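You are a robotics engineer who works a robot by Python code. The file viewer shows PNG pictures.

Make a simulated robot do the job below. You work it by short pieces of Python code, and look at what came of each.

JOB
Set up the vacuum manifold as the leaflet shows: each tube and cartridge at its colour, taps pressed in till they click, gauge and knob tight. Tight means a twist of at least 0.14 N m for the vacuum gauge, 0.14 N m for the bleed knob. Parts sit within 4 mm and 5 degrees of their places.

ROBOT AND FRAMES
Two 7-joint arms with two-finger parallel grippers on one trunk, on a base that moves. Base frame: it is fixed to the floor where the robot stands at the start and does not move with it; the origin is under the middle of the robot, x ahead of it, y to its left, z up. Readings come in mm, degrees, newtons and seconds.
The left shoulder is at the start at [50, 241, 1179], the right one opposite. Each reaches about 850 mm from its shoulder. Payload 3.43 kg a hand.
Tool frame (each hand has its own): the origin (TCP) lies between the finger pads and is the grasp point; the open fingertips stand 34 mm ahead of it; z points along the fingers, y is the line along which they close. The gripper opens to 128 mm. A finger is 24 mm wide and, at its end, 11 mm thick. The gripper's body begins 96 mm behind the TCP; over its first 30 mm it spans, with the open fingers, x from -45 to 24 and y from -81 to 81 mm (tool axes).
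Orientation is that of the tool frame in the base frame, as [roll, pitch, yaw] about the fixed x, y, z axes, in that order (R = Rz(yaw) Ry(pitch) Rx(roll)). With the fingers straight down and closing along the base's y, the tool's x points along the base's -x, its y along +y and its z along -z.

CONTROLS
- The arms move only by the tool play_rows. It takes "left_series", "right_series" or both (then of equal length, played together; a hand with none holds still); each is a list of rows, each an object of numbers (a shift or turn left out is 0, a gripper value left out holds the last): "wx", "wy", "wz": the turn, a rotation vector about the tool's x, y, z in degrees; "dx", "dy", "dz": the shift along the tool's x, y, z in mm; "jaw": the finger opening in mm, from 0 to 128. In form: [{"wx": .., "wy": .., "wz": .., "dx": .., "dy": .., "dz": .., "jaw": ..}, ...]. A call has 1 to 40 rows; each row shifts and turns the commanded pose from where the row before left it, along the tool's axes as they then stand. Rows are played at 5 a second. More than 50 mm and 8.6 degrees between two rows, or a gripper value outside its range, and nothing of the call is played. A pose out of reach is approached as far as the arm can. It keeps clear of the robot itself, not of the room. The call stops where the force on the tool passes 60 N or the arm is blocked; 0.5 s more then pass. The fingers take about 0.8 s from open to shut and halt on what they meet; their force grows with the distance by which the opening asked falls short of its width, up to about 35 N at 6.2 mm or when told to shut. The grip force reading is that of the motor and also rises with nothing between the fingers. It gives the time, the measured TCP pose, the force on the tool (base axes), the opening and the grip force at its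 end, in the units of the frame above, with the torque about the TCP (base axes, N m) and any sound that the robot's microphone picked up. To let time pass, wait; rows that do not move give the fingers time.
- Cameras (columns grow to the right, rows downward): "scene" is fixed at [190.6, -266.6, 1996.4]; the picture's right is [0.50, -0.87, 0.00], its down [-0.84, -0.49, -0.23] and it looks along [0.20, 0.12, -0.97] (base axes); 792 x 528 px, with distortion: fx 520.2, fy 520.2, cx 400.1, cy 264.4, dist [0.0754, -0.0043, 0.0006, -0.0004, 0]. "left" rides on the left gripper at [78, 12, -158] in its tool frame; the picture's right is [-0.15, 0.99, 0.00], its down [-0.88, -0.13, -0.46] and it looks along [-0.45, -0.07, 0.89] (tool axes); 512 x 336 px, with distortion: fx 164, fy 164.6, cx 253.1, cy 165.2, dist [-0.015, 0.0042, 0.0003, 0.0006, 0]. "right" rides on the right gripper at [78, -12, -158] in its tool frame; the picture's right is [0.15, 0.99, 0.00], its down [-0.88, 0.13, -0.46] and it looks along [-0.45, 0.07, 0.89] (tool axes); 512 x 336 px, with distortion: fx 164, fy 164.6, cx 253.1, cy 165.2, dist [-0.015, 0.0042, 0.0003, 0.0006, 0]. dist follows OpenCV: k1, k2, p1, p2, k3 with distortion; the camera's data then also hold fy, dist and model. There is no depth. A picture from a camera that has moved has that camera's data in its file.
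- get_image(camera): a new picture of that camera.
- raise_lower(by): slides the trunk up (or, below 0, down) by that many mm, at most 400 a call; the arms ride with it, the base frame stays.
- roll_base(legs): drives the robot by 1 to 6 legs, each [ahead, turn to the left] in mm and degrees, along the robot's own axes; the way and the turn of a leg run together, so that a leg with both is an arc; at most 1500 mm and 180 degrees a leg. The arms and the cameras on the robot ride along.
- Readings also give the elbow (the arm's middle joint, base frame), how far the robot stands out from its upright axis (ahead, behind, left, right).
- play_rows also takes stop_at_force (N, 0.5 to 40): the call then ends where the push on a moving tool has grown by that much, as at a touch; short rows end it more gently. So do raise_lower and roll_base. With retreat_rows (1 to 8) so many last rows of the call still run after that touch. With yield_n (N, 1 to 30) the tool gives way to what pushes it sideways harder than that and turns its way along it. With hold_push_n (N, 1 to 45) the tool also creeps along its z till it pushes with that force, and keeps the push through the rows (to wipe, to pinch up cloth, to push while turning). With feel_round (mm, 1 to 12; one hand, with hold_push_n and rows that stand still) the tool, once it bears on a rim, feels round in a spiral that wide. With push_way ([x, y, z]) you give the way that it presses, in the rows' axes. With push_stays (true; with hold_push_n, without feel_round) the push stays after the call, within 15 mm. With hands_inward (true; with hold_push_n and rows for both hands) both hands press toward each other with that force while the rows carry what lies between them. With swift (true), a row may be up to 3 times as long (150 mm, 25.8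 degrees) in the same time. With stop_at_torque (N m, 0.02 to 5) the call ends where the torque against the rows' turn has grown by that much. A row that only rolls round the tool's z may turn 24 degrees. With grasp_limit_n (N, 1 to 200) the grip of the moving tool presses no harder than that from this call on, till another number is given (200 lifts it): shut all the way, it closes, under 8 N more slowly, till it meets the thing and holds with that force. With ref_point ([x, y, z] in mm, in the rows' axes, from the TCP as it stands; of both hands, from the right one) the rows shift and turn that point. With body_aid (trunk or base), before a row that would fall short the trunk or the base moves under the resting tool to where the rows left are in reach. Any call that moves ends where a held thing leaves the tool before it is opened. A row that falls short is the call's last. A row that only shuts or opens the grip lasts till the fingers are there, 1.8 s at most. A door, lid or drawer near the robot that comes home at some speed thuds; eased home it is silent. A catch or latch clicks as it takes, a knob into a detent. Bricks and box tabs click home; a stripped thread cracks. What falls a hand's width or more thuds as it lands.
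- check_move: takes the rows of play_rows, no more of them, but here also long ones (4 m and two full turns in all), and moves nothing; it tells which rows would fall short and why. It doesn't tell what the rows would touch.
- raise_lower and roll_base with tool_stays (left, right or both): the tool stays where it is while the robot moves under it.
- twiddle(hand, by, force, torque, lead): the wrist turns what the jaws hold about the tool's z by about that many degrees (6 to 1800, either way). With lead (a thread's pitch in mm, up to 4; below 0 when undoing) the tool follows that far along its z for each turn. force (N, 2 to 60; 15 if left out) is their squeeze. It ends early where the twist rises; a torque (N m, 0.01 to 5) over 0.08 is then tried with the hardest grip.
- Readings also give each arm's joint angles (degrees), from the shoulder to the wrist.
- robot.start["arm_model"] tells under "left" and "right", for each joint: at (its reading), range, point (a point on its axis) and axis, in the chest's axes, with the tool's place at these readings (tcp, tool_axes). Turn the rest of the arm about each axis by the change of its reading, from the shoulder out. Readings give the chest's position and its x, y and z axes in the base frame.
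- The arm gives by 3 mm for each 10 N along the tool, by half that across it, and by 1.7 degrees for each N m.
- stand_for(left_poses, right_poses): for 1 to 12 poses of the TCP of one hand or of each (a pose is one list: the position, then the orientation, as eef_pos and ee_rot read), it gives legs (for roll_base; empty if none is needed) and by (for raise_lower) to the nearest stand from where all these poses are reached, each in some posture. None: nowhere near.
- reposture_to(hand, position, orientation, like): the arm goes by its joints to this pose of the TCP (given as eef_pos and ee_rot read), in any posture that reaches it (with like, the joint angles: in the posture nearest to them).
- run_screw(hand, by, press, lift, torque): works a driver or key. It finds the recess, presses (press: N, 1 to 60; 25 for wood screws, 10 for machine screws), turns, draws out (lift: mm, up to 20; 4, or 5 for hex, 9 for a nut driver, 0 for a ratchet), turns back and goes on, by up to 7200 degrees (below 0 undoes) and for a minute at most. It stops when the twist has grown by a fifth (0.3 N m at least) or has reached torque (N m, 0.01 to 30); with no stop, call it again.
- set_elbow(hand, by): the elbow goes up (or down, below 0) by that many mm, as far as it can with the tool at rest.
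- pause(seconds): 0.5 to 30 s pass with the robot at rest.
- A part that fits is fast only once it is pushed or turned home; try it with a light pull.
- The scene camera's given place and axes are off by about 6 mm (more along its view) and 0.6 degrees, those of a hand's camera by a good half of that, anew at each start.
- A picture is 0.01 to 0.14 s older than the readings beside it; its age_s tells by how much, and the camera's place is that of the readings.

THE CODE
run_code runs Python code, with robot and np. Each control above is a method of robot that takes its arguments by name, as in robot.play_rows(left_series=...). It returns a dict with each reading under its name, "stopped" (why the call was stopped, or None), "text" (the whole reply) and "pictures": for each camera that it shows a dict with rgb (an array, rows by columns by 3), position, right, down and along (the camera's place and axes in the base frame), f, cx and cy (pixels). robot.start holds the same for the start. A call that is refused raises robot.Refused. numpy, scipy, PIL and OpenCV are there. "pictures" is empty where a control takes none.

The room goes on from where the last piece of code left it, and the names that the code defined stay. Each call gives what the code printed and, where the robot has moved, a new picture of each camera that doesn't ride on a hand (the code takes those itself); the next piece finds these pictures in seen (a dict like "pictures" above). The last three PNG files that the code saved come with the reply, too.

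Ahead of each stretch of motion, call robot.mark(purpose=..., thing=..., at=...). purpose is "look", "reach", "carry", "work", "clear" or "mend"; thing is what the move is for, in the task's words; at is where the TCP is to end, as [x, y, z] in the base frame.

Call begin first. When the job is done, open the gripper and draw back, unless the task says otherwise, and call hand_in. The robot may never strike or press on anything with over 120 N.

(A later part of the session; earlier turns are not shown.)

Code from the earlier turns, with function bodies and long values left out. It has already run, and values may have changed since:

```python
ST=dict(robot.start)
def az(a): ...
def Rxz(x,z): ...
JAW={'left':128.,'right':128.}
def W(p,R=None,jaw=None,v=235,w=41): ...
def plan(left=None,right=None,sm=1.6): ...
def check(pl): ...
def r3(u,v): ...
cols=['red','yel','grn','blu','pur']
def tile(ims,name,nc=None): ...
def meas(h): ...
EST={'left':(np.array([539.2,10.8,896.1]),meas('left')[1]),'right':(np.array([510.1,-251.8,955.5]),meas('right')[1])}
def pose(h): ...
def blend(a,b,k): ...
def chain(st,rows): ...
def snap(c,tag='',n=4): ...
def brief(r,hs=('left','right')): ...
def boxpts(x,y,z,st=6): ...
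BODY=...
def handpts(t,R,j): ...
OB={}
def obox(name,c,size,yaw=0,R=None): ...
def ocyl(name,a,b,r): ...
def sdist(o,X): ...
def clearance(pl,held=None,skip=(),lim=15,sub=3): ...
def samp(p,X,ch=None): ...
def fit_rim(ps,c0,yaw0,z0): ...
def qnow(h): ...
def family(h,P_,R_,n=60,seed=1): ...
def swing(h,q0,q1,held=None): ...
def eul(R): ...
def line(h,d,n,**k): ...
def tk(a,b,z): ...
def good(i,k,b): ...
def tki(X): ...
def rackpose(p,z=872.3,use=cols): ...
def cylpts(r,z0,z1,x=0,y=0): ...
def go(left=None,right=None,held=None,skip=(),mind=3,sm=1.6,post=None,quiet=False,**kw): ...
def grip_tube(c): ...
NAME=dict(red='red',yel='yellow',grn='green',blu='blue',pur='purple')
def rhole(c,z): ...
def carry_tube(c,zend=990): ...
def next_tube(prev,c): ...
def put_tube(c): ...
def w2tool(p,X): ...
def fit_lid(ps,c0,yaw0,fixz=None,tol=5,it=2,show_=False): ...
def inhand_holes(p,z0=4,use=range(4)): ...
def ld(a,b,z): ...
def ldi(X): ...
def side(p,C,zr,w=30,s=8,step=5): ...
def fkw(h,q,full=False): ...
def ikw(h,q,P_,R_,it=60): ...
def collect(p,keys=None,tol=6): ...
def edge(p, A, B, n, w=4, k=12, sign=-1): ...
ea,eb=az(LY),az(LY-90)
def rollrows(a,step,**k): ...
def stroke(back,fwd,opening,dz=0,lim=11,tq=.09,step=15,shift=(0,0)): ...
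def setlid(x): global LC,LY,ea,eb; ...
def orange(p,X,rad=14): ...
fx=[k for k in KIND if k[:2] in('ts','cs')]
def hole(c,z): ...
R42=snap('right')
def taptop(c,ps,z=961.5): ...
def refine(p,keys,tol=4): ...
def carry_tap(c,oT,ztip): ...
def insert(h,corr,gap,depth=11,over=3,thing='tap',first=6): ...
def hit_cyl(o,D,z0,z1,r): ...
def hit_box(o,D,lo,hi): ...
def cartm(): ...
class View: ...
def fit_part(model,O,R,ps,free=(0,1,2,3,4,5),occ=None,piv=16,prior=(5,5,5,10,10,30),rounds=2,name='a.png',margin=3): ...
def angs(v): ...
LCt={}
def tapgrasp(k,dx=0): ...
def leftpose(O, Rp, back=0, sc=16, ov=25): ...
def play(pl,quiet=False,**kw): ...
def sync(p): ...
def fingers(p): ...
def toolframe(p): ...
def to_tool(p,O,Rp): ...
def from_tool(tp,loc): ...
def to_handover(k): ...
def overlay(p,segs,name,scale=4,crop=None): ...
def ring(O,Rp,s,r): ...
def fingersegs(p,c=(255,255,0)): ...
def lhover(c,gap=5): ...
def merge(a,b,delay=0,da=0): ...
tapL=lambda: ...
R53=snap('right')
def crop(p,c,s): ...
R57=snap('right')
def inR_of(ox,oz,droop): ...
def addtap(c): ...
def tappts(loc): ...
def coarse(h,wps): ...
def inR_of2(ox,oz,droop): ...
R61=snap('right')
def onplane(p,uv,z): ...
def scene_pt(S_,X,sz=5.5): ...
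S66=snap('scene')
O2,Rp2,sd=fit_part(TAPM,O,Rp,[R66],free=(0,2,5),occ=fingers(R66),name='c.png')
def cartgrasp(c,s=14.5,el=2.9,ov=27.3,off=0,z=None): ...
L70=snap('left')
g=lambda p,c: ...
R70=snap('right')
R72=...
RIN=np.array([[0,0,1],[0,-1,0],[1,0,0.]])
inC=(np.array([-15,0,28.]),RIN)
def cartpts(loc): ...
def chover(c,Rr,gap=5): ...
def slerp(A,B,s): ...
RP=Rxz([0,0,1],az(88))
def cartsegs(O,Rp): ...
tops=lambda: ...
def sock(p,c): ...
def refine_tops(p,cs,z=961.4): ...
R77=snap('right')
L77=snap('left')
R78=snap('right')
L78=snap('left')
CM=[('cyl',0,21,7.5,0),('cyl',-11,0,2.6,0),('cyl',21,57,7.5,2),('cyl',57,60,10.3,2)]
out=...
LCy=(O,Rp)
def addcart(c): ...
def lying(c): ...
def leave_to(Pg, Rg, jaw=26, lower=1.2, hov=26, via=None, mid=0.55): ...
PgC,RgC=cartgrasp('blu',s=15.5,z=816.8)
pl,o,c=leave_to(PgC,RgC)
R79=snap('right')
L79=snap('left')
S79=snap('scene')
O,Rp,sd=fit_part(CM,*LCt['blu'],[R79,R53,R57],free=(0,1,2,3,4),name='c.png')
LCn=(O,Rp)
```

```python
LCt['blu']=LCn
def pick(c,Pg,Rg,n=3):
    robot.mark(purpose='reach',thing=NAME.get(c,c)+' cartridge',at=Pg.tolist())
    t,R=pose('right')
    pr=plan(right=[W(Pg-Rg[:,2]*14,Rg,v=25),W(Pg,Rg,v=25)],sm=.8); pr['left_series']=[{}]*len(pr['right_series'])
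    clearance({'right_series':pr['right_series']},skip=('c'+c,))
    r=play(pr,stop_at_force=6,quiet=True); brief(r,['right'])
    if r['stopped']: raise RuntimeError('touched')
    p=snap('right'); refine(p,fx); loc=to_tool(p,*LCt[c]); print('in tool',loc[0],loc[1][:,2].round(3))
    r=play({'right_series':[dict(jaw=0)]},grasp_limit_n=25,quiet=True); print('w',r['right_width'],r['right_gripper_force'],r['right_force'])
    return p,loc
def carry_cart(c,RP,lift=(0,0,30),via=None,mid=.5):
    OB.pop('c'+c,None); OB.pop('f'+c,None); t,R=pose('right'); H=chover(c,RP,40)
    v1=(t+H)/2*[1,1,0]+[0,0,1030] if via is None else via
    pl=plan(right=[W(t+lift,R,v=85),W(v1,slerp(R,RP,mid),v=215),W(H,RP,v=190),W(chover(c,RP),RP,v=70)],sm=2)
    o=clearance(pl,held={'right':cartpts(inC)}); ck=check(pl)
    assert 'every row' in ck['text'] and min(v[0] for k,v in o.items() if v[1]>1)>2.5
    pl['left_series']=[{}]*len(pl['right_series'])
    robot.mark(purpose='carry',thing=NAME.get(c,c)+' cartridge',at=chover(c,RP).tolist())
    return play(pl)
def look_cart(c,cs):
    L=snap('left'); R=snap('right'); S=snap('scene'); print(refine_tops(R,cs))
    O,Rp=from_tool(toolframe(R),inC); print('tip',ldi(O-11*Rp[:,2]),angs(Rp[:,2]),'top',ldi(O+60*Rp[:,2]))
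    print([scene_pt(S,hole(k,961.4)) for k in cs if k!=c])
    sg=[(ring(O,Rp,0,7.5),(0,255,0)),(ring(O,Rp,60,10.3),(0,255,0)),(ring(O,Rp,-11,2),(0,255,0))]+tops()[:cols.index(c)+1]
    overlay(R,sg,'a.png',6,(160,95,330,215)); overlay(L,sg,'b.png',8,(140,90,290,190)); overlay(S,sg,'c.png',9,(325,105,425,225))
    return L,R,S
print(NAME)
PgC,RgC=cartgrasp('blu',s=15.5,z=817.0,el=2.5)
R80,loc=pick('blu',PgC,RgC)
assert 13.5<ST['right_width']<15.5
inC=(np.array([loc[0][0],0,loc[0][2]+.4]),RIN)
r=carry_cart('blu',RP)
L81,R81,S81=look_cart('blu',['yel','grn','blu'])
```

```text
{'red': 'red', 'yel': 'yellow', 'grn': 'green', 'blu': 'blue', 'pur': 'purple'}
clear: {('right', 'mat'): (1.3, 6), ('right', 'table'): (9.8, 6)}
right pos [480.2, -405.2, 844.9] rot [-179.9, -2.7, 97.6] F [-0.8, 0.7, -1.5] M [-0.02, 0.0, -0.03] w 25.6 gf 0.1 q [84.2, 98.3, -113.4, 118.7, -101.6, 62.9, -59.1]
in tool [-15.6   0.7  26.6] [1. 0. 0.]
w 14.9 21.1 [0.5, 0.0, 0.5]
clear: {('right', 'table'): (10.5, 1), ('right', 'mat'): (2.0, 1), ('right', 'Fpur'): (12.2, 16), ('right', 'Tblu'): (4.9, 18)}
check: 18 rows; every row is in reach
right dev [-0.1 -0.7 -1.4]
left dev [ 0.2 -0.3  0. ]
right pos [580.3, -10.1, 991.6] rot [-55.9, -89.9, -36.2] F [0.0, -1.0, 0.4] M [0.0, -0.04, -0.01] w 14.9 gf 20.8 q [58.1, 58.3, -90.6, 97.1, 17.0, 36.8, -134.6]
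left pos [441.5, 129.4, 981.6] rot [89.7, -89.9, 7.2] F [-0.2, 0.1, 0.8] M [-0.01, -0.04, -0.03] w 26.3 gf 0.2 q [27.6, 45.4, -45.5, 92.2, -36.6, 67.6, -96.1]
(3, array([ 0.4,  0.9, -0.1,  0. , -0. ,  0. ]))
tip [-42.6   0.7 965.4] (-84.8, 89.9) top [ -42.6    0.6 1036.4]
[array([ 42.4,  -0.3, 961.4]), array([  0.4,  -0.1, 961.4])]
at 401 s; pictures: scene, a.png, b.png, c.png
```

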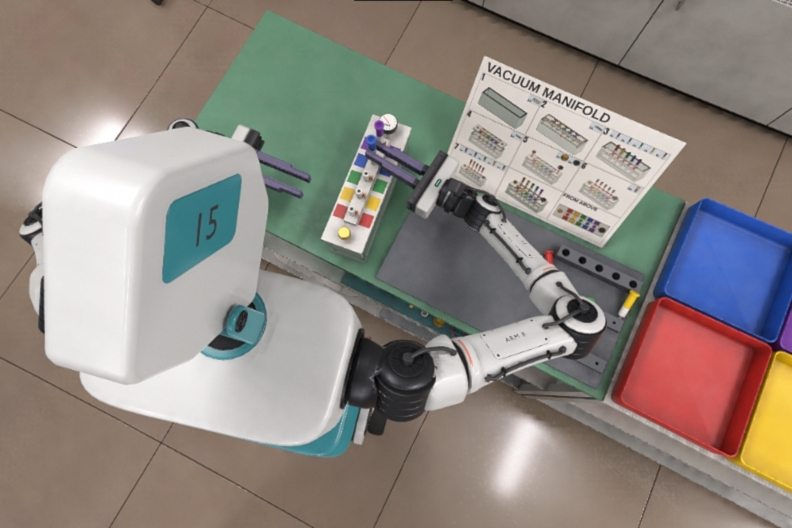

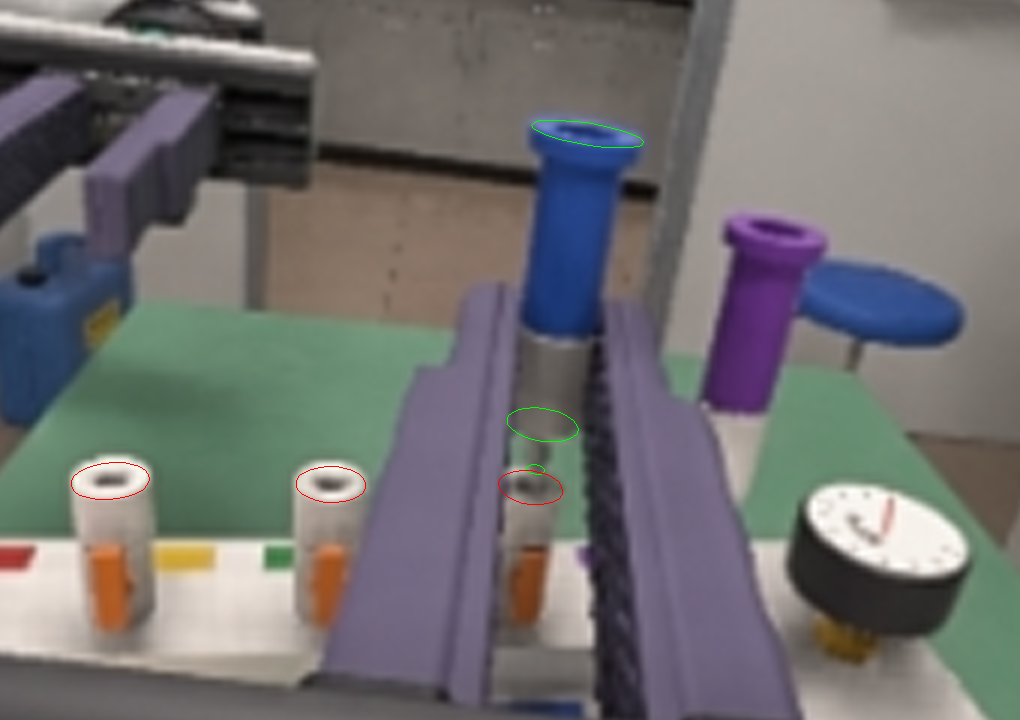

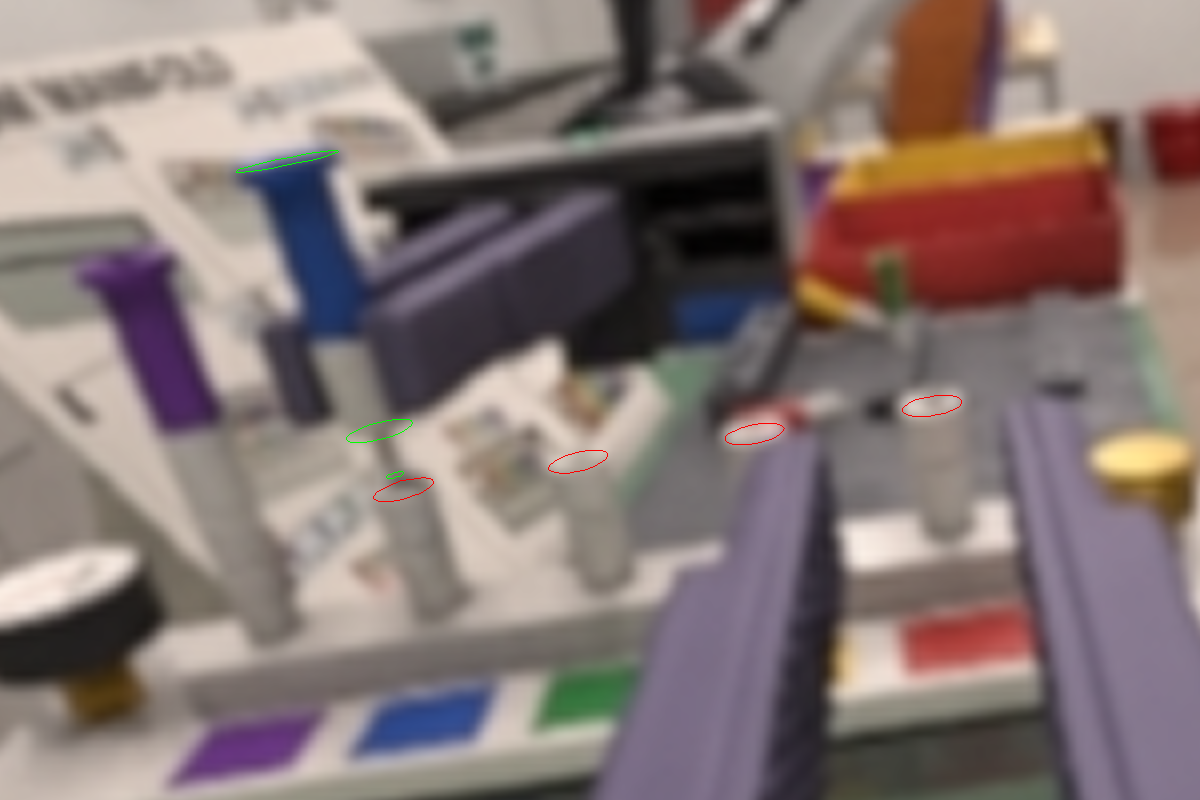

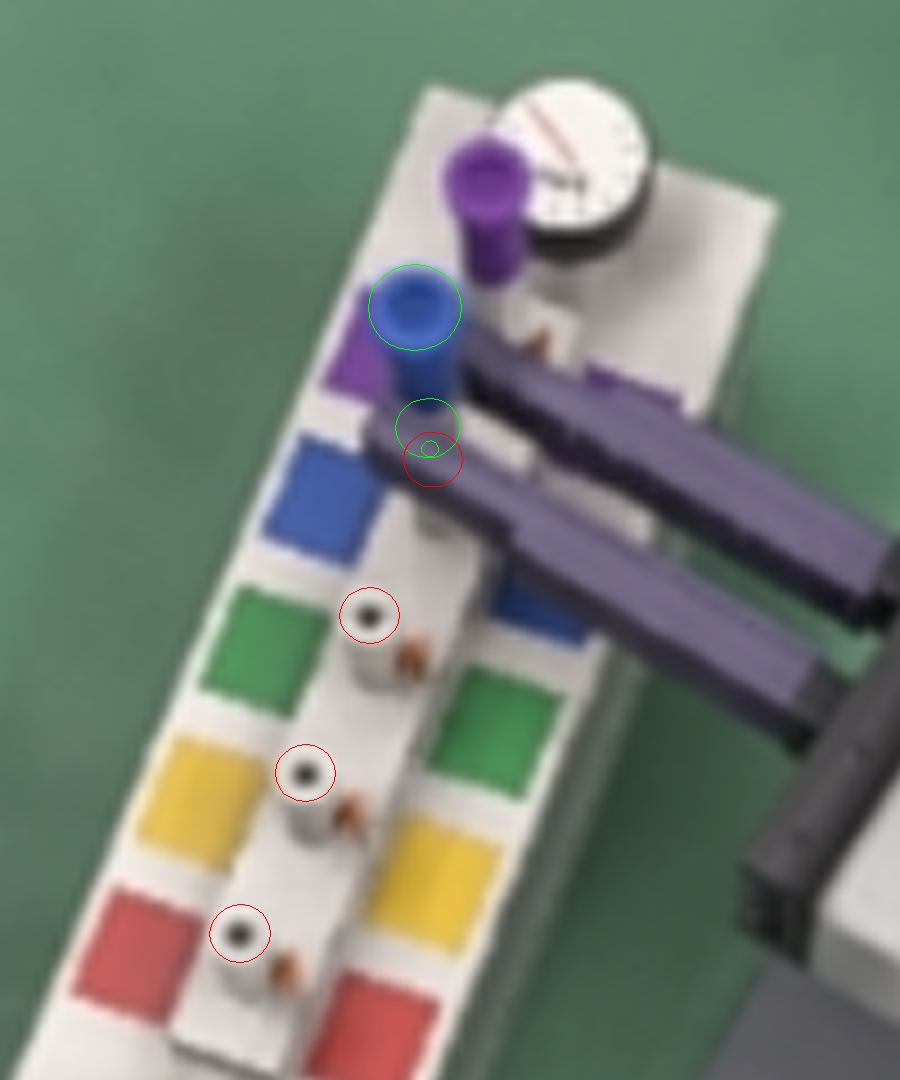

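```python
sync(R81)
robot.mark(purpose='carry',thing='blue cartridge',at=(pose('right')[0]-[0,0,15]).tolist())
r=insert('right',ea*.6+eb*-.6,4.0,over=3,thing='blue cartridge')
R82=snap('right'); L82=snap('left'); print(refine_tops(R82,['yel','grn']))
O,Rp=from_tool(toolframe(R82),inC); print('bottom',ldi(O),angs(Rp[:,2]),pose('right')[0])
tile([side(R82,hole('blu',0),(935,1030),18,9,5),side(L82,hole('blu',0),(935,1030),18,9,5),side(R82,hole('pur',0),(935,1030),18,9,5)],'a.png',3)
O,Rp,sd=fit_part(CM[:1]+CM[2:],np.array([551.5,-534.2,822.7]),np.eye(3),[R70,R72,S66,R42,R53],free=(0,1,2,3,4),name='b.png'); print('grn',O,O+60*Rp[:,2],angs(Rp[:,2]),sd); LCt['grn']=(O,Rp)
```

```text
right dev [-0.3 -1.8  0.3]
right pos [580.2, -11.1, 982.2] rot [-70.1, -89.9, -22.0] F [-1.6, 1.3, 1.0] M [0.07, 0.03, 0.04] w 14.9 gf 20.9 q [56.8, 57.6, -90.4, 95.7, 16.9, 37.7, -135.5]
right dev [ 0.3 -0.7  2.6]
right pos [580.7, -10.6, 976.6] rot [-1.6, -89.5, -90.4] F [-0.1, -1.4, 6.0] M [0.13, 0.01, -0.01] w 14.9 gf 20.8 q [55.7, 56.9, -89.9, 94.5, 17.0, 38.6, -136.3]
  > left_mean force: [0.05, -0.05, 0.0]
  > right_mean force: [-0.25, -1.01, 7.21]
(2, array([ 0. , -0.2,  0.4, -0. ,  0. , -0. ]))
bottom [-42.6  -0.6 962. ] (-91.1, 89.5) [580.4  -9.9 974. ]
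grn [ 551.9 -534.2  823.1] [ 551.3 -534.2  883.1] (-175.9, 89.4) [0. 0. 0. 0. 0.]
at 404 s; pictures: scene, a.png, b.png
```

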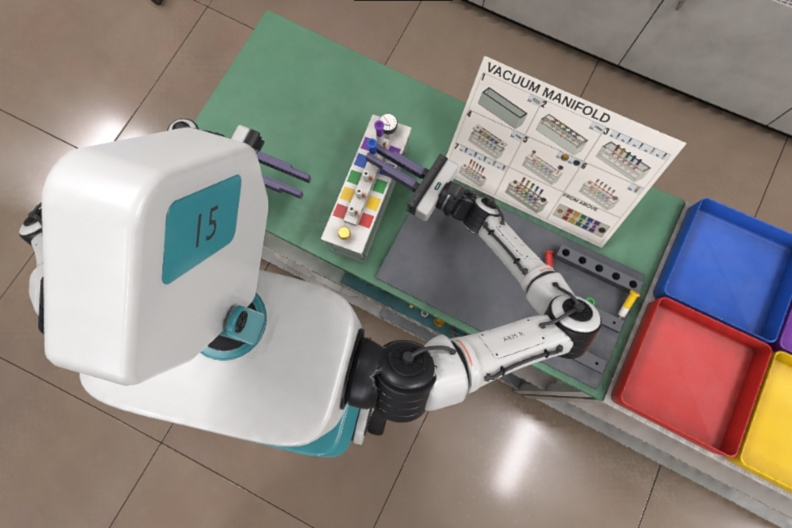

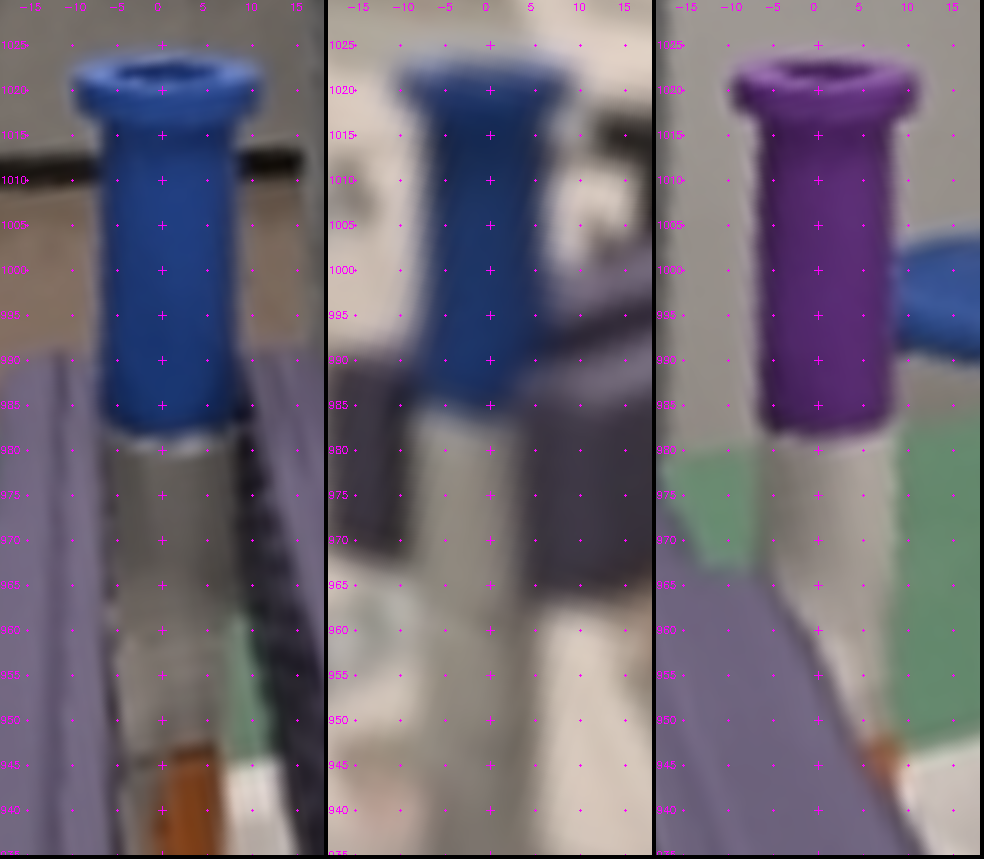

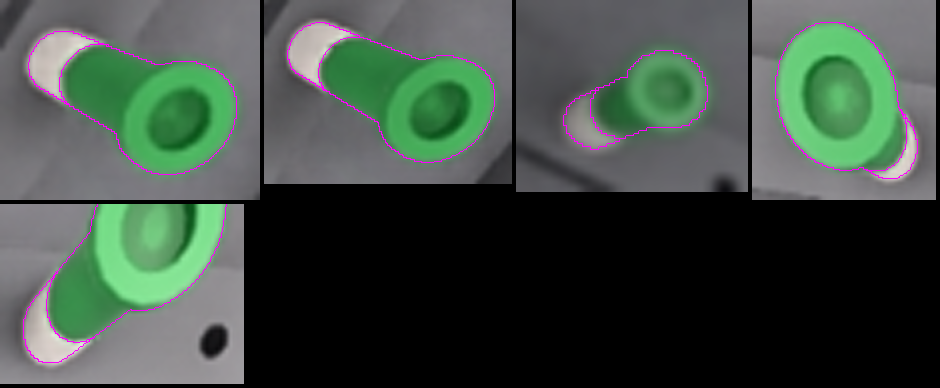

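```python
addcart('blu')
def pitched(a,th): 
    th=np.radians(th); return Rxz([0,0,1],az(a)*np.cos(th)-np.array([0,0,np.sin(th)]))
Rg=pitched(12,24); O=np.array([551.7,-534.2,823.]); Pg=O+[0,0,23]-Rg[:,2]*23
OB['cgrn']=('cyl',O,O+[0,0,57],7.5); OB['fgrn']=('cyl',O+[0,0,57],O+[0,0,60],10.5)
print(BODY.min(0),BODY.max(0))
pl,o,c=leave_to(Pg,Rg,jaw=28,lower=-2,hov=32,via=[520,-300,975],mid=.5)
RPg=pitched(88,24); inG=(Rg.T@(O-Pg),Rg.T@np.eye(3)); inC_=inC; inC=inG
Hg=chover('grn',RPg); inC=inC_
t,R=pose('right')
print(robot.check_move(right_series=coarse('right',[(t-R[:,2]*42,R),([520,-300,975],slerp(R,Rg,.5)),(Pg-Rg[:,2]*67,Rg),(Pg,Rg),(Pg+[0,0,30],Rg),([545,-290,1020],slerp(Rg,RPg,.5)),(Hg+[0,0,35],RPg),(Hg-[0,0,18],RPg)]))['text'])
q=qnow('right')
for P2,R2_ in ([[520,-300,975],slerp(R,Rg,.5)],[Pg,Rg]):
    o_=ikw('right',q,np.array(P2,float),R2_); q=o_[0] if isinstance(o_,tuple) else o_; print(q.round(0),fkw('right',q,True)[2].round(0)[[3,5]])
X=handpts(Pg,Rg,28); print({k:round(float(sdist(v,X).min()),1) for k,v in OB.items() if sdist(v,X).min()<40})
```

```text
[ -50.  -81. -290.] [105.  81. -96.]
clear: {('right', 'Tpur'): (12.0, 1), ('right', 'Tblu'): (5.9, 1), ('right', 'Tgrn'): (11.3, 1), ('right', 'Cpur'): (10.6, 1), ('right', 'Cblu'): (5.0, 1), ('right', 'cgrn'): (12.5, 19)}
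check: 19 rows; every row is in reach
every row is in reach
[  29.  106.  -92.  120.   56.   47. -171.] [[ 256. -570. 1285.]
 [ 374. -479. 1024.]]
[  87.  115. -147.   97.   66.   35. -172.] [[ 168. -577. 1216.]
 [ 322. -586.  958.]]
{'table': 30.6, 'mat': 22.1, 'ts': 33.0, 'cs': 8.3, 'cgrn': 6.5, 'fgrn': 17.3}
at 404 s; pictures: scene
```

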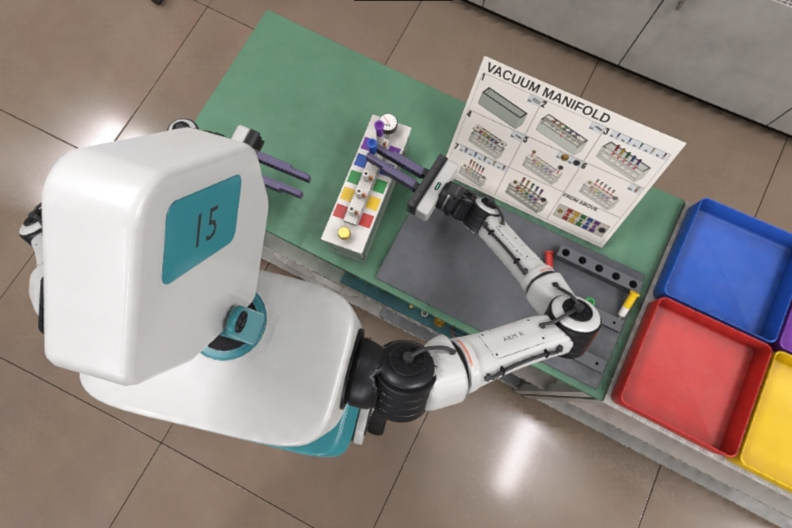

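```python
def follow(h,wps,q=None,n=6):
    q=qnow(h) if q is None else q; P0,R0_=pose(h); out=[]
    for P1,R1_ in wps:
        for s in np.arange(1,n+1)/n:
            o_=ikw(h,q,P0+(np.array(P1,float)-P0)*s,slerp(R0_,R1_,s)); q=o_[0] if isinstance(o_,tuple) else o_; out.append(q)
        P0,R0_=np.array(P1,float),R1_
    return np.array(out)
for a_,th in((12,24),(30,30),(40,30),(50,35),(60,40),(50,45),(70,50)):
    Rg=pitched(a_,th); Pg=O+[0,0,24]-Rg[:,2]*22
    wps=[(t-R[:,2]*42,R),([540,-300,975],slerp(R,Rg,.5)),(Pg-Rg[:,2]*67,Rg),(Pg,Rg)]
    Q=follow('right',wps); X=handpts(Pg,Rg,28)
    print(a_,th,Q[-1].round(0),'j7',Q[:,6].min().round(0),'j6',Q[:,5].min().round(0),{k:round(float(sdist(v,X).min()),1) for k,v in OB.items() if sdist(v,X).min()<40},robot.check_move(right_series=coarse('right',wps))['text'][:60])
```

```text
12 24 [  88.  115. -147.   97.   66.   34. -172.] j7 -172.0 j6 34.0 {'table': 31.2, 'mat': 22.7, 'ts': 33.6, 'cs': 8.9, 'cgrn': 6.5, 'fgrn': 16.5} every row is in reach
30 30 [  45.  101. -117.   84.   55.   50. -156.] j7 -156.0 j6 40.0 {'table': 30.6, 'mat': 22.1, 'bin': 17.6, 'cs': 8.3, 'cgrn': 6.5, 'fgrn': 14.5} every row is in reach
40 30 [  45.   97. -117.   74.   43.   59. -148.] j7 -148.0 j6 40.0 {'table': 30.6, 'mat': 22.1, 'bin': 8.9, 'cs': 8.3, 'cgrn': 6.5, 'fgrn': 14.5} every row is in reach
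50 35 [  48.   96. -114.   67.   25.   61. -138.] j7 -138.0 j6 40.0 {'table': 30.3, 'mat': 21.8, 'bin': 16.9, 'cs': 8.0, 'cgrn': 6.5, 'fgrn': 12.6} every row is in reach
60 40 [  50.   93. -109.   61.    8.   65. -131.] j7 -137.0 j6 40.0 {'table': 30.1, 'mat': 21.6, 'bin': 27.5, 'cs': 7.8, 'cgrn': 6.5, 'fgrn': 10.8} every row is in reach
50 45 [  51.  101. -106.   76.    4.   49. -123.] j7 -137.0 j6 40.0 {'table': 30.0, 'mat': 21.5, 'bin': 38.2, 'cs': 7.7, 'cgrn': 6.5, 'fgrn': 8.9} every row is in reach
70 50 [  56.   94. -103.   62.  -16.   65. -121.] j7 -137.0 j6 40.0 {'table': 30.1, 'mat': 21.6, 'cs': 7.8, 'cgrn': 6.5, 'fgrn': 7.2} every row is in reach
at 404 s; pictures: scene
```

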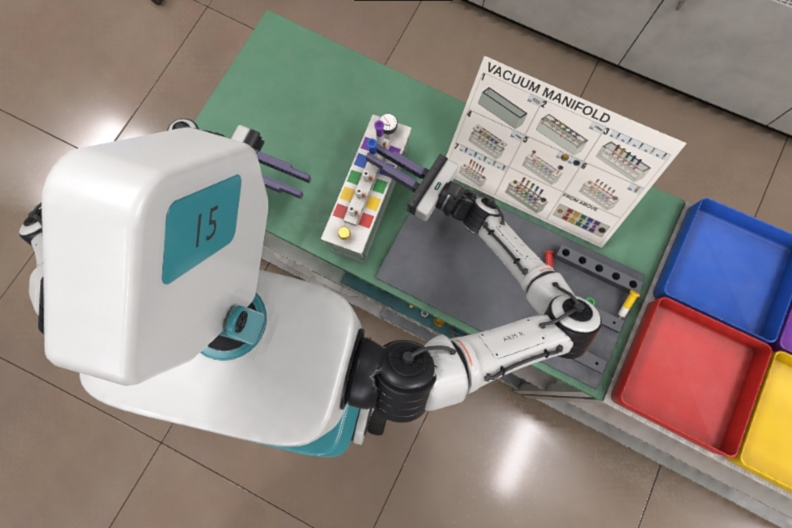

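```python
Rg=pitched(55,40); Pg=O+[0,0,24]-Rg[:,2]*21
pl,o,c=leave_to(Pg,Rg,jaw=28,lower=-2,hov=30,via=[550,-310,985],mid=.5)
assert 'every row' in c['text'] and min(v[0] for v in o.values())>3
robot.mark(purpose='reach',thing='green cartridge',at=Pg.tolist())
r=play(pl)
R83=snap('right'); S83=snap('scene'); print(refine(R83,fx), toolframe(R83)[0], pose('right')[0])
O2,Rp2=LCt['grn']; print(to_tool(R83,O2,Rp2)[0], Rg.T@(O-Pg))
overlay(R83,[(ring(O2,Rp2,0,7.5),(255,0,0)),(ring(O2,Rp2,60,10.3),(255,0,0))],'a.png',5,(160,70,350,220))
overlay(S83,tops()[:3]+[(ring(hole(k,1021.8),np.eye(3),0,10.5),(255,0,0)) for k in cols[3:]],'b.png',9,(325,105,425,225))
```

```text
clear: {('right', 'Tpur'): (12.0, 1), ('right', 'Tblu'): (5.9, 1), ('right', 'Tgrn'): (11.3, 1), ('right', 'Cpur'): (10.6, 1), ('right', 'Cblu'): (5.0, 1), ('right', 'cgrn'): (4.4, 16), ('right', 'fgrn'): (0.5, 16)}
check: 19 rows; every row is in reach
Traceback (most recent call last):
  File "code137", line 3, in <module>
    assert 'every row' in c['text'] and min(v[0] for v in o.values())>3
           ^^^^^^^^^^^^^^^^^^^^^^^^^^^^^^^^^^^^^^^^^^^^^^^^^^^^^^^^^^^^
AssertionError
at 404 s; pictures: scene
```

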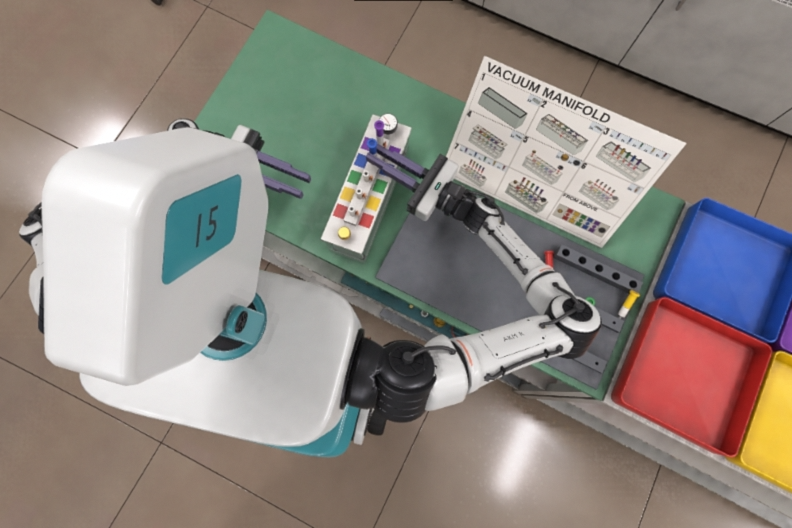

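```python
pl,o,c=leave_to(Pg,Rg,jaw=28,lower=-2,hov=34,via=[490,-370,1000],mid=.6)
if min(v[0] for v in o.values())<4.5:
    t,R=pose('right'); keep=EST['right']; j=JAW['right']; head=line('right',[0,0,2],1)+[dict(jaw=25),{},{}]; EST['right']=(t+[0,0,2],R); JAW['right']=25
    pl=plan(right=[W(t-R[:,2]*42+[0,0,8],R,v=110),W([520,-350,1000],slerp(R,Rg,.6),jaw=28,v=215),W(Pg-Rg[:,2]*95,Rg,v=215),W(Pg-Rg[:,2]*32,Rg,v=110)],sm=1.8); o=clearance(pl); c=check(pl)
    EST['right']=keep; JAW['right']=j; pl['right_series']=head+pl['right_series']; pl['left_series']=[{}]*len(pl['right_series'])
assert 'every row' in c['text'] and min(v[0] for v in o.values())>4.5
robot.mark(purpose='reach',thing='green cartridge',at=Pg.tolist())
r=play(pl)
R83=snap('right'); S83=snap('scene'); print(refine(R83,fx), toolframe(R83)[0], pose('right')[0])
O2,Rp2=LCt['grn']; print(to_tool(R83,O2,Rp2)[0], Rg.T@(O-Pg))
overlay(R83,[(ring(O2,Rp2,0,7.5),(255,0,0)),(ring(O2,Rp2,60,10.3),(255,0,0))],'a.png',5,(160,70,350,220))
overlay(S83,tops()[:3]+[(ring(hole(k,1021.8),np.eye(3),0,10.5),(255,0,0)) for k in cols[3:]],'b.png',9,(325,105,425,225))
```

```text
clear: {('right', 'Tpur'): (12.0, 1), ('right', 'Tblu'): (5.9, 1), ('right', 'Tgrn'): (11.3, 1), ('right', 'Cpur'): (10.6, 1), ('right', 'Cblu'): (5.0, 1), ('right', 'fgrn'): (10.7, 19), ('right', 'cgrn'): (8.8, 20)}
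check: 20 rows; every row is in reach
right dev [-0.7  0.9 -1.2]
left dev [ 0.1 -0.2  0. ]
right pos [526.8, -567.8, 881.2] rot [-180.0, -50.0, 55.2] F [0.0, -0.4, 1.4] M [-0.03, -0.02, 0.0] w 27.4 gf 0.1 q [52.1, 100.6, -109.1, 66.1, 7.5, 63.7, -128.5]
left pos [441.5, 129.4, 981.6] rot [89.3, -89.8, 7.5] F [0.5, -0.8, -0.6] M [-0.06, 0.01, -0.01] w 26.3 gf 0.1 q [27.6, 45.4, -45.5, 92.1, -36.6, 67.6, -96.2]
4 [ 527.9 -567.8  882.5] [ 527.1 -568.5  882.2]
[-19.    0.6  69.8] [-18.4   0.   36.4]
at 409 s; pictures: scene, a.png, b.png
```

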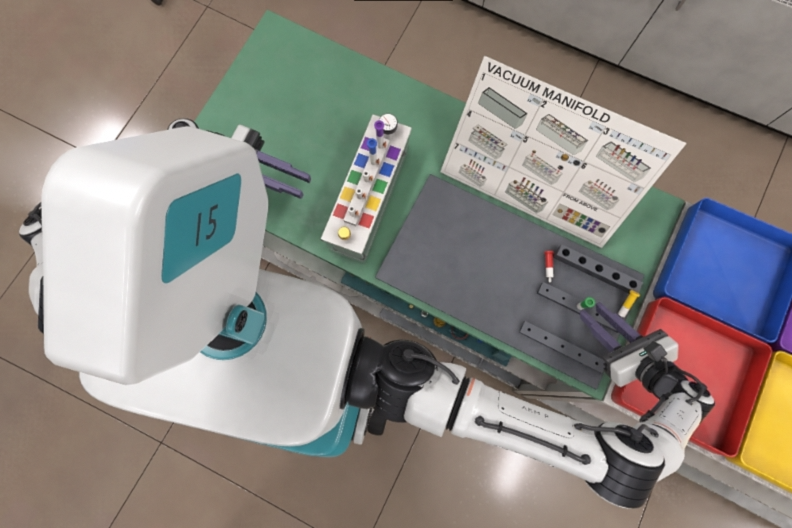

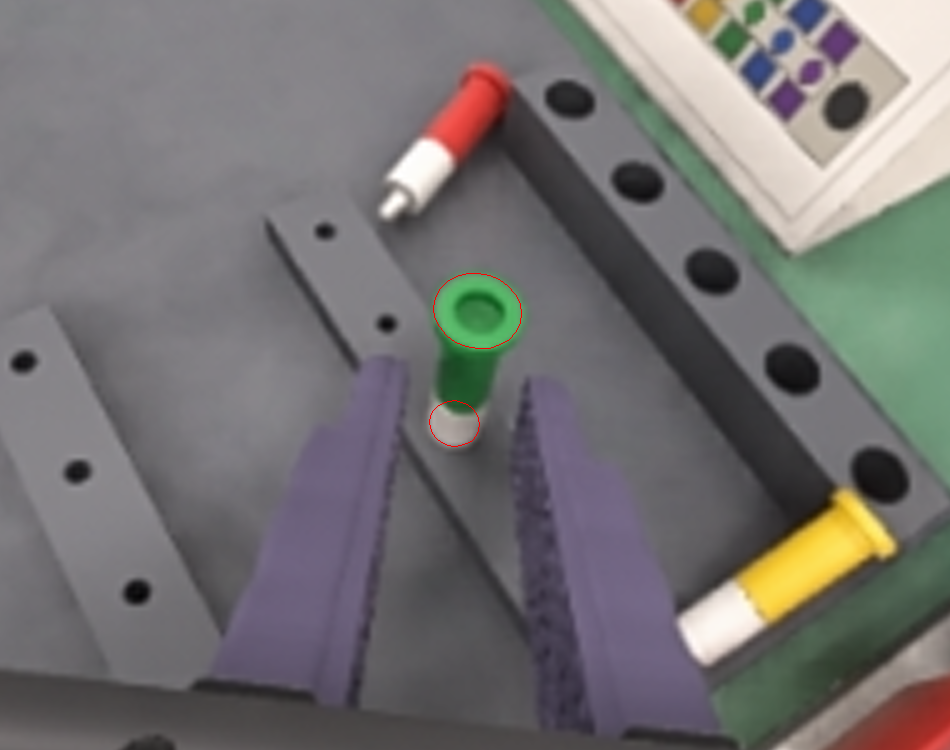

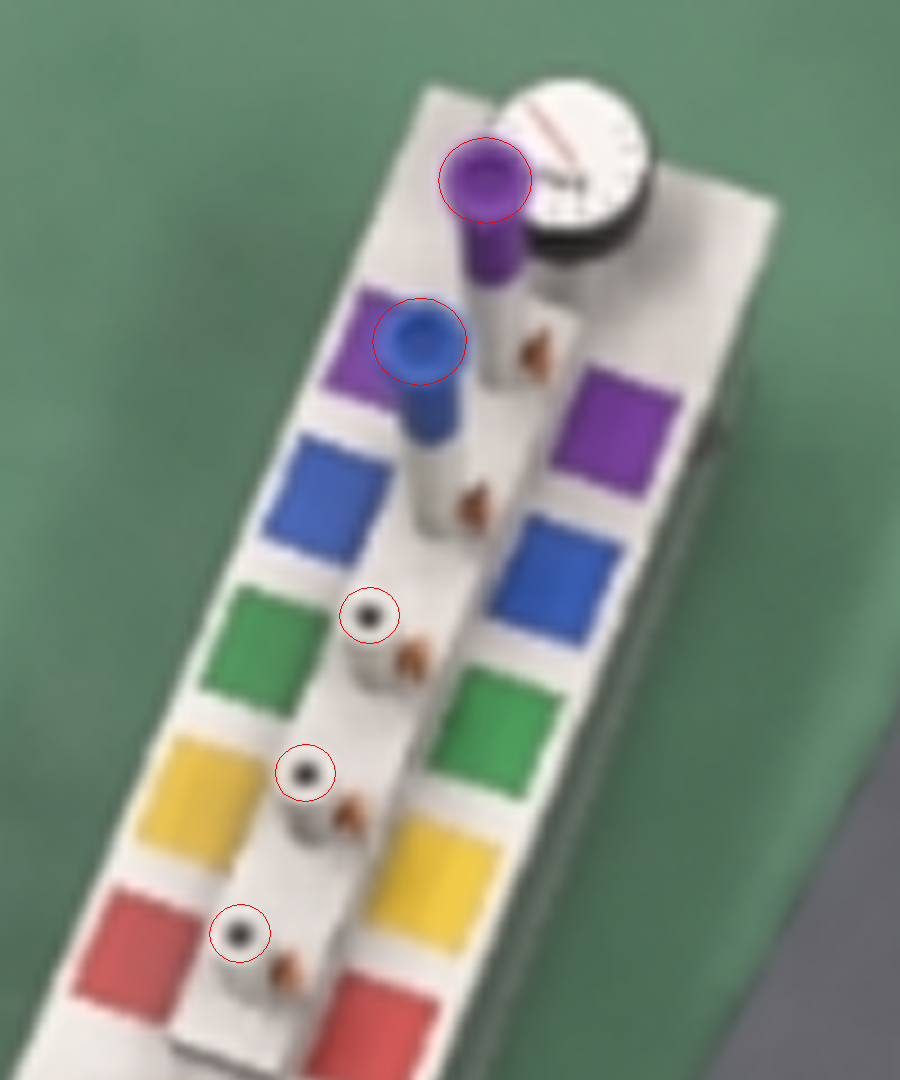

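```python
sync(R83); LCt['grn']=(np.array([551.7,-534.2,823.]),np.eye(3))
R84,loc=pick('grn',Pg,Rg)
assert 13.5<ST['right_width']<15.5 and abs(loc[0][1])<2.5
R85=snap('right'); refine(R85,fx); loc=to_tool(R85,*LCt['grn']); print(loc[0],loc[1].round(3))
inC=(np.array([loc[0][0],0,loc[0][2]]),Rg.T@np.eye(3))
RPg=pitched(84,40); OB.pop('cgrn',None); OB.pop('fgrn',None)
r=carry_cart('grn',RPg,lift=(0,0,55))
L86,R86,S86=look_cart('grn',['red','yel'])
```

```text
clear: {('right', 'fgrn'): (9.9, 1), ('right', 'cs'): (7.2, 8)}
right pos [541.9, -549.8, 861.8] rot [-180.0, -50.0, 54.7] F [0.7, 0.0, 0.4] M [-0.01, 0.03, -0.03] w 27.4 gf 0.1 q [52.0, 97.7, -109.9, 67.3, 9.5, 59.5, -129.4]
in tool [-18.7  -0.8  38.4] [ 0.8 -0.  -0.6]
w 14.6 20.8 [0.0, 0.3, -0.1]
[-18.9  -0.9  38.4] [[ 0.4  0.5  0.8]
 [ 0.8 -0.6  0. ]
 [ 0.4  0.6 -0.6]]
clear: {('right', 'table'): (12.5, 1), ('right', 'mat'): (4.0, 1), ('right', 'cs'): (-7.6, 1), ('right', 'Fblu'): (11.5, 20), ('right', 'Cblu'): (14.5, 20), ('right', 'Tgrn'): (4.9, 22)}
check: 22 rows; every row is in reach
right dev [ 1.3 -0.  -1.4]
left dev [ 0.  -0.2  0. ]
right pos [539.5, -6.8, 1015.1] rot [-179.8, -49.9, 83.7] F [0.4, -0.5, 0.7] M [0.03, 0.01, -0.02] w 14.6 gf 20.6 q [39.4, 49.2, -39.5, 121.7, -101.6, 62.8, -14.2]
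left pos [441.5, 129.3, 981.6] rot [86.6, -89.9, 10.2] F [1.5, 0.4, -0.5] M [-0.03, -0.01, 0.0] w 26.3 gf 0.1 q [27.6, 45.4, -45.5, 92.2, -36.6, 67.6, -96.1]
(2, array([ 1.6,  0.7,  0.3,  0. , -0. ,  0. ]))
tip [ -2.7   0.2 966. ] (12.2, 89.9) top [  -2.8    0.2 1037. ]
[array([ 84.5,  -0. , 961.4]), array([ 42.2,   0.2, 961.4])]
at 417 s; pictures: scene, a.png, b.png, c.png
```

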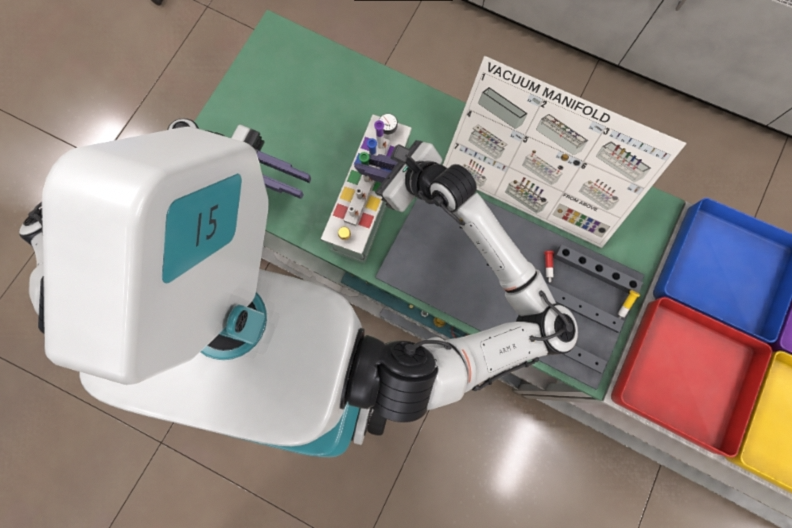

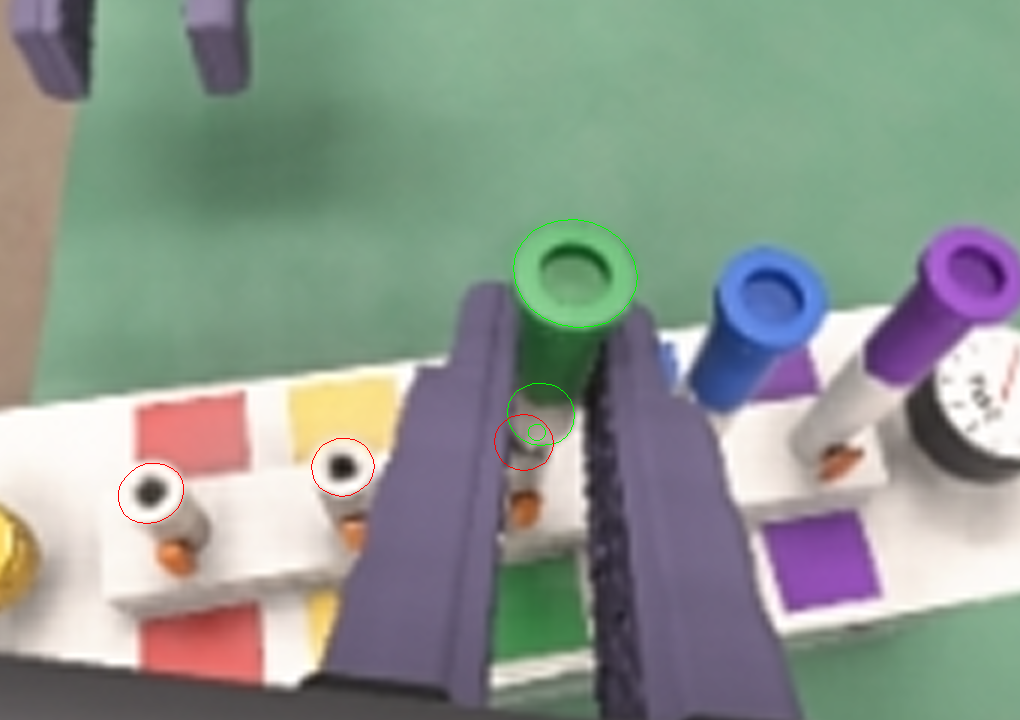

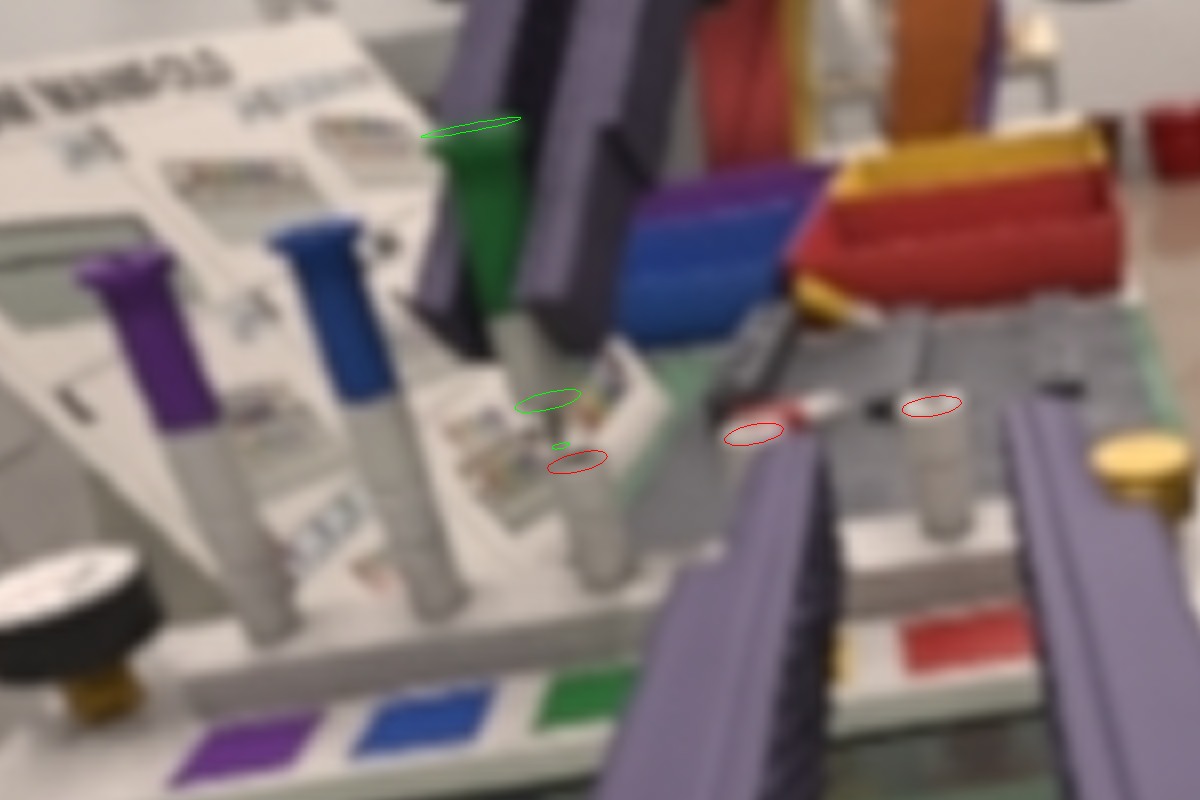

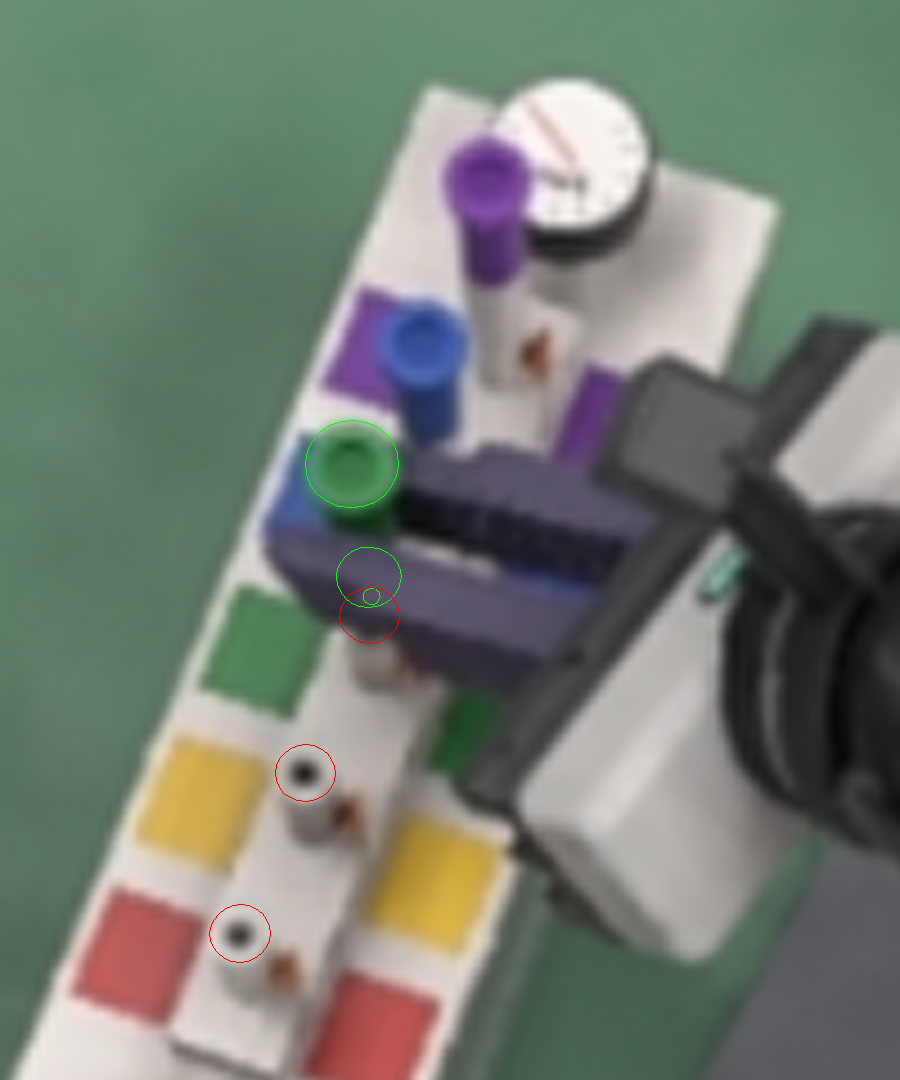

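```python
sync(R86)
robot.mark(purpose='carry',thing='green cartridge',at=(pose('right')[0]-[0,0,15]).tolist())
r=insert('right',ea*2.7+eb*-.2,4.6,over=2.2,thing='green cartridge')
R87=snap('right'); L87=snap('left'); print(refine_tops(R87,['red','yel']))
O,Rp=from_tool(toolframe(R87),inC); print('bottom',ldi(O),angs(Rp[:,2]),pose('right')[0])
tile([side(L87,hole(k,0),(935,1030),18,9,5) for k in('pur','blu','grn')],'a.png',3)
O,Rp,sd=fit_part(CM,*LCt['yel'],[R70,R72,S83,R83],free=(0,1,2,3,4),name='b.png',occ=fingers(R83)); print('yel',O-11*Rp[:,2],O,O+60*Rp[:,2],angs(Rp[:,2]),sd); LCy=(O,Rp)
```

```text
right dev [-0.5 -1.1 -0.8]
right pos [537.7, -7.8, 1004.8] rot [-179.9, -49.9, 83.7] F [0.2, -0.7, -0.2] M [-0.02, -0.03, 0.02] w 14.6 gf 21.0 q [37.6, 49.6, -40.0, 121.9, -102.6, 61.4, -15.0]
right dev [-0.3 -1.9  3.9]
right pos [537.8, -8.9, 1002.0] rot [179.7, -50.3, 83.8] F [-0.2, -2.2, 9.5] M [-0.01, 0.01, 0.01] w 14.6 gf 20.7 q [37.0, 49.7, -40.0, 121.9, -102.9, 60.6, -15.4]
  > left_mean force: [-0.17, 0.07, -0.13]
  > right_mean force: [-0.36, -2.43, 8.45]
(2, array([ 0.2,  0.3,  0.1,  0. , -0. ,  0. ]))
bottom [ -0.2  -0.4 963.1] (-119.8, 89.6) [538.1  -7.  998.1]
yel [ 570.6 -623.4  811.6] [ 580.3 -622.7  816.8] [ 633.  -618.9  845.1] (4.1, 28.2) [0.1 0.  0.  0.1 0.2]
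at 419 s; pictures: scene, a.png, b.png
```

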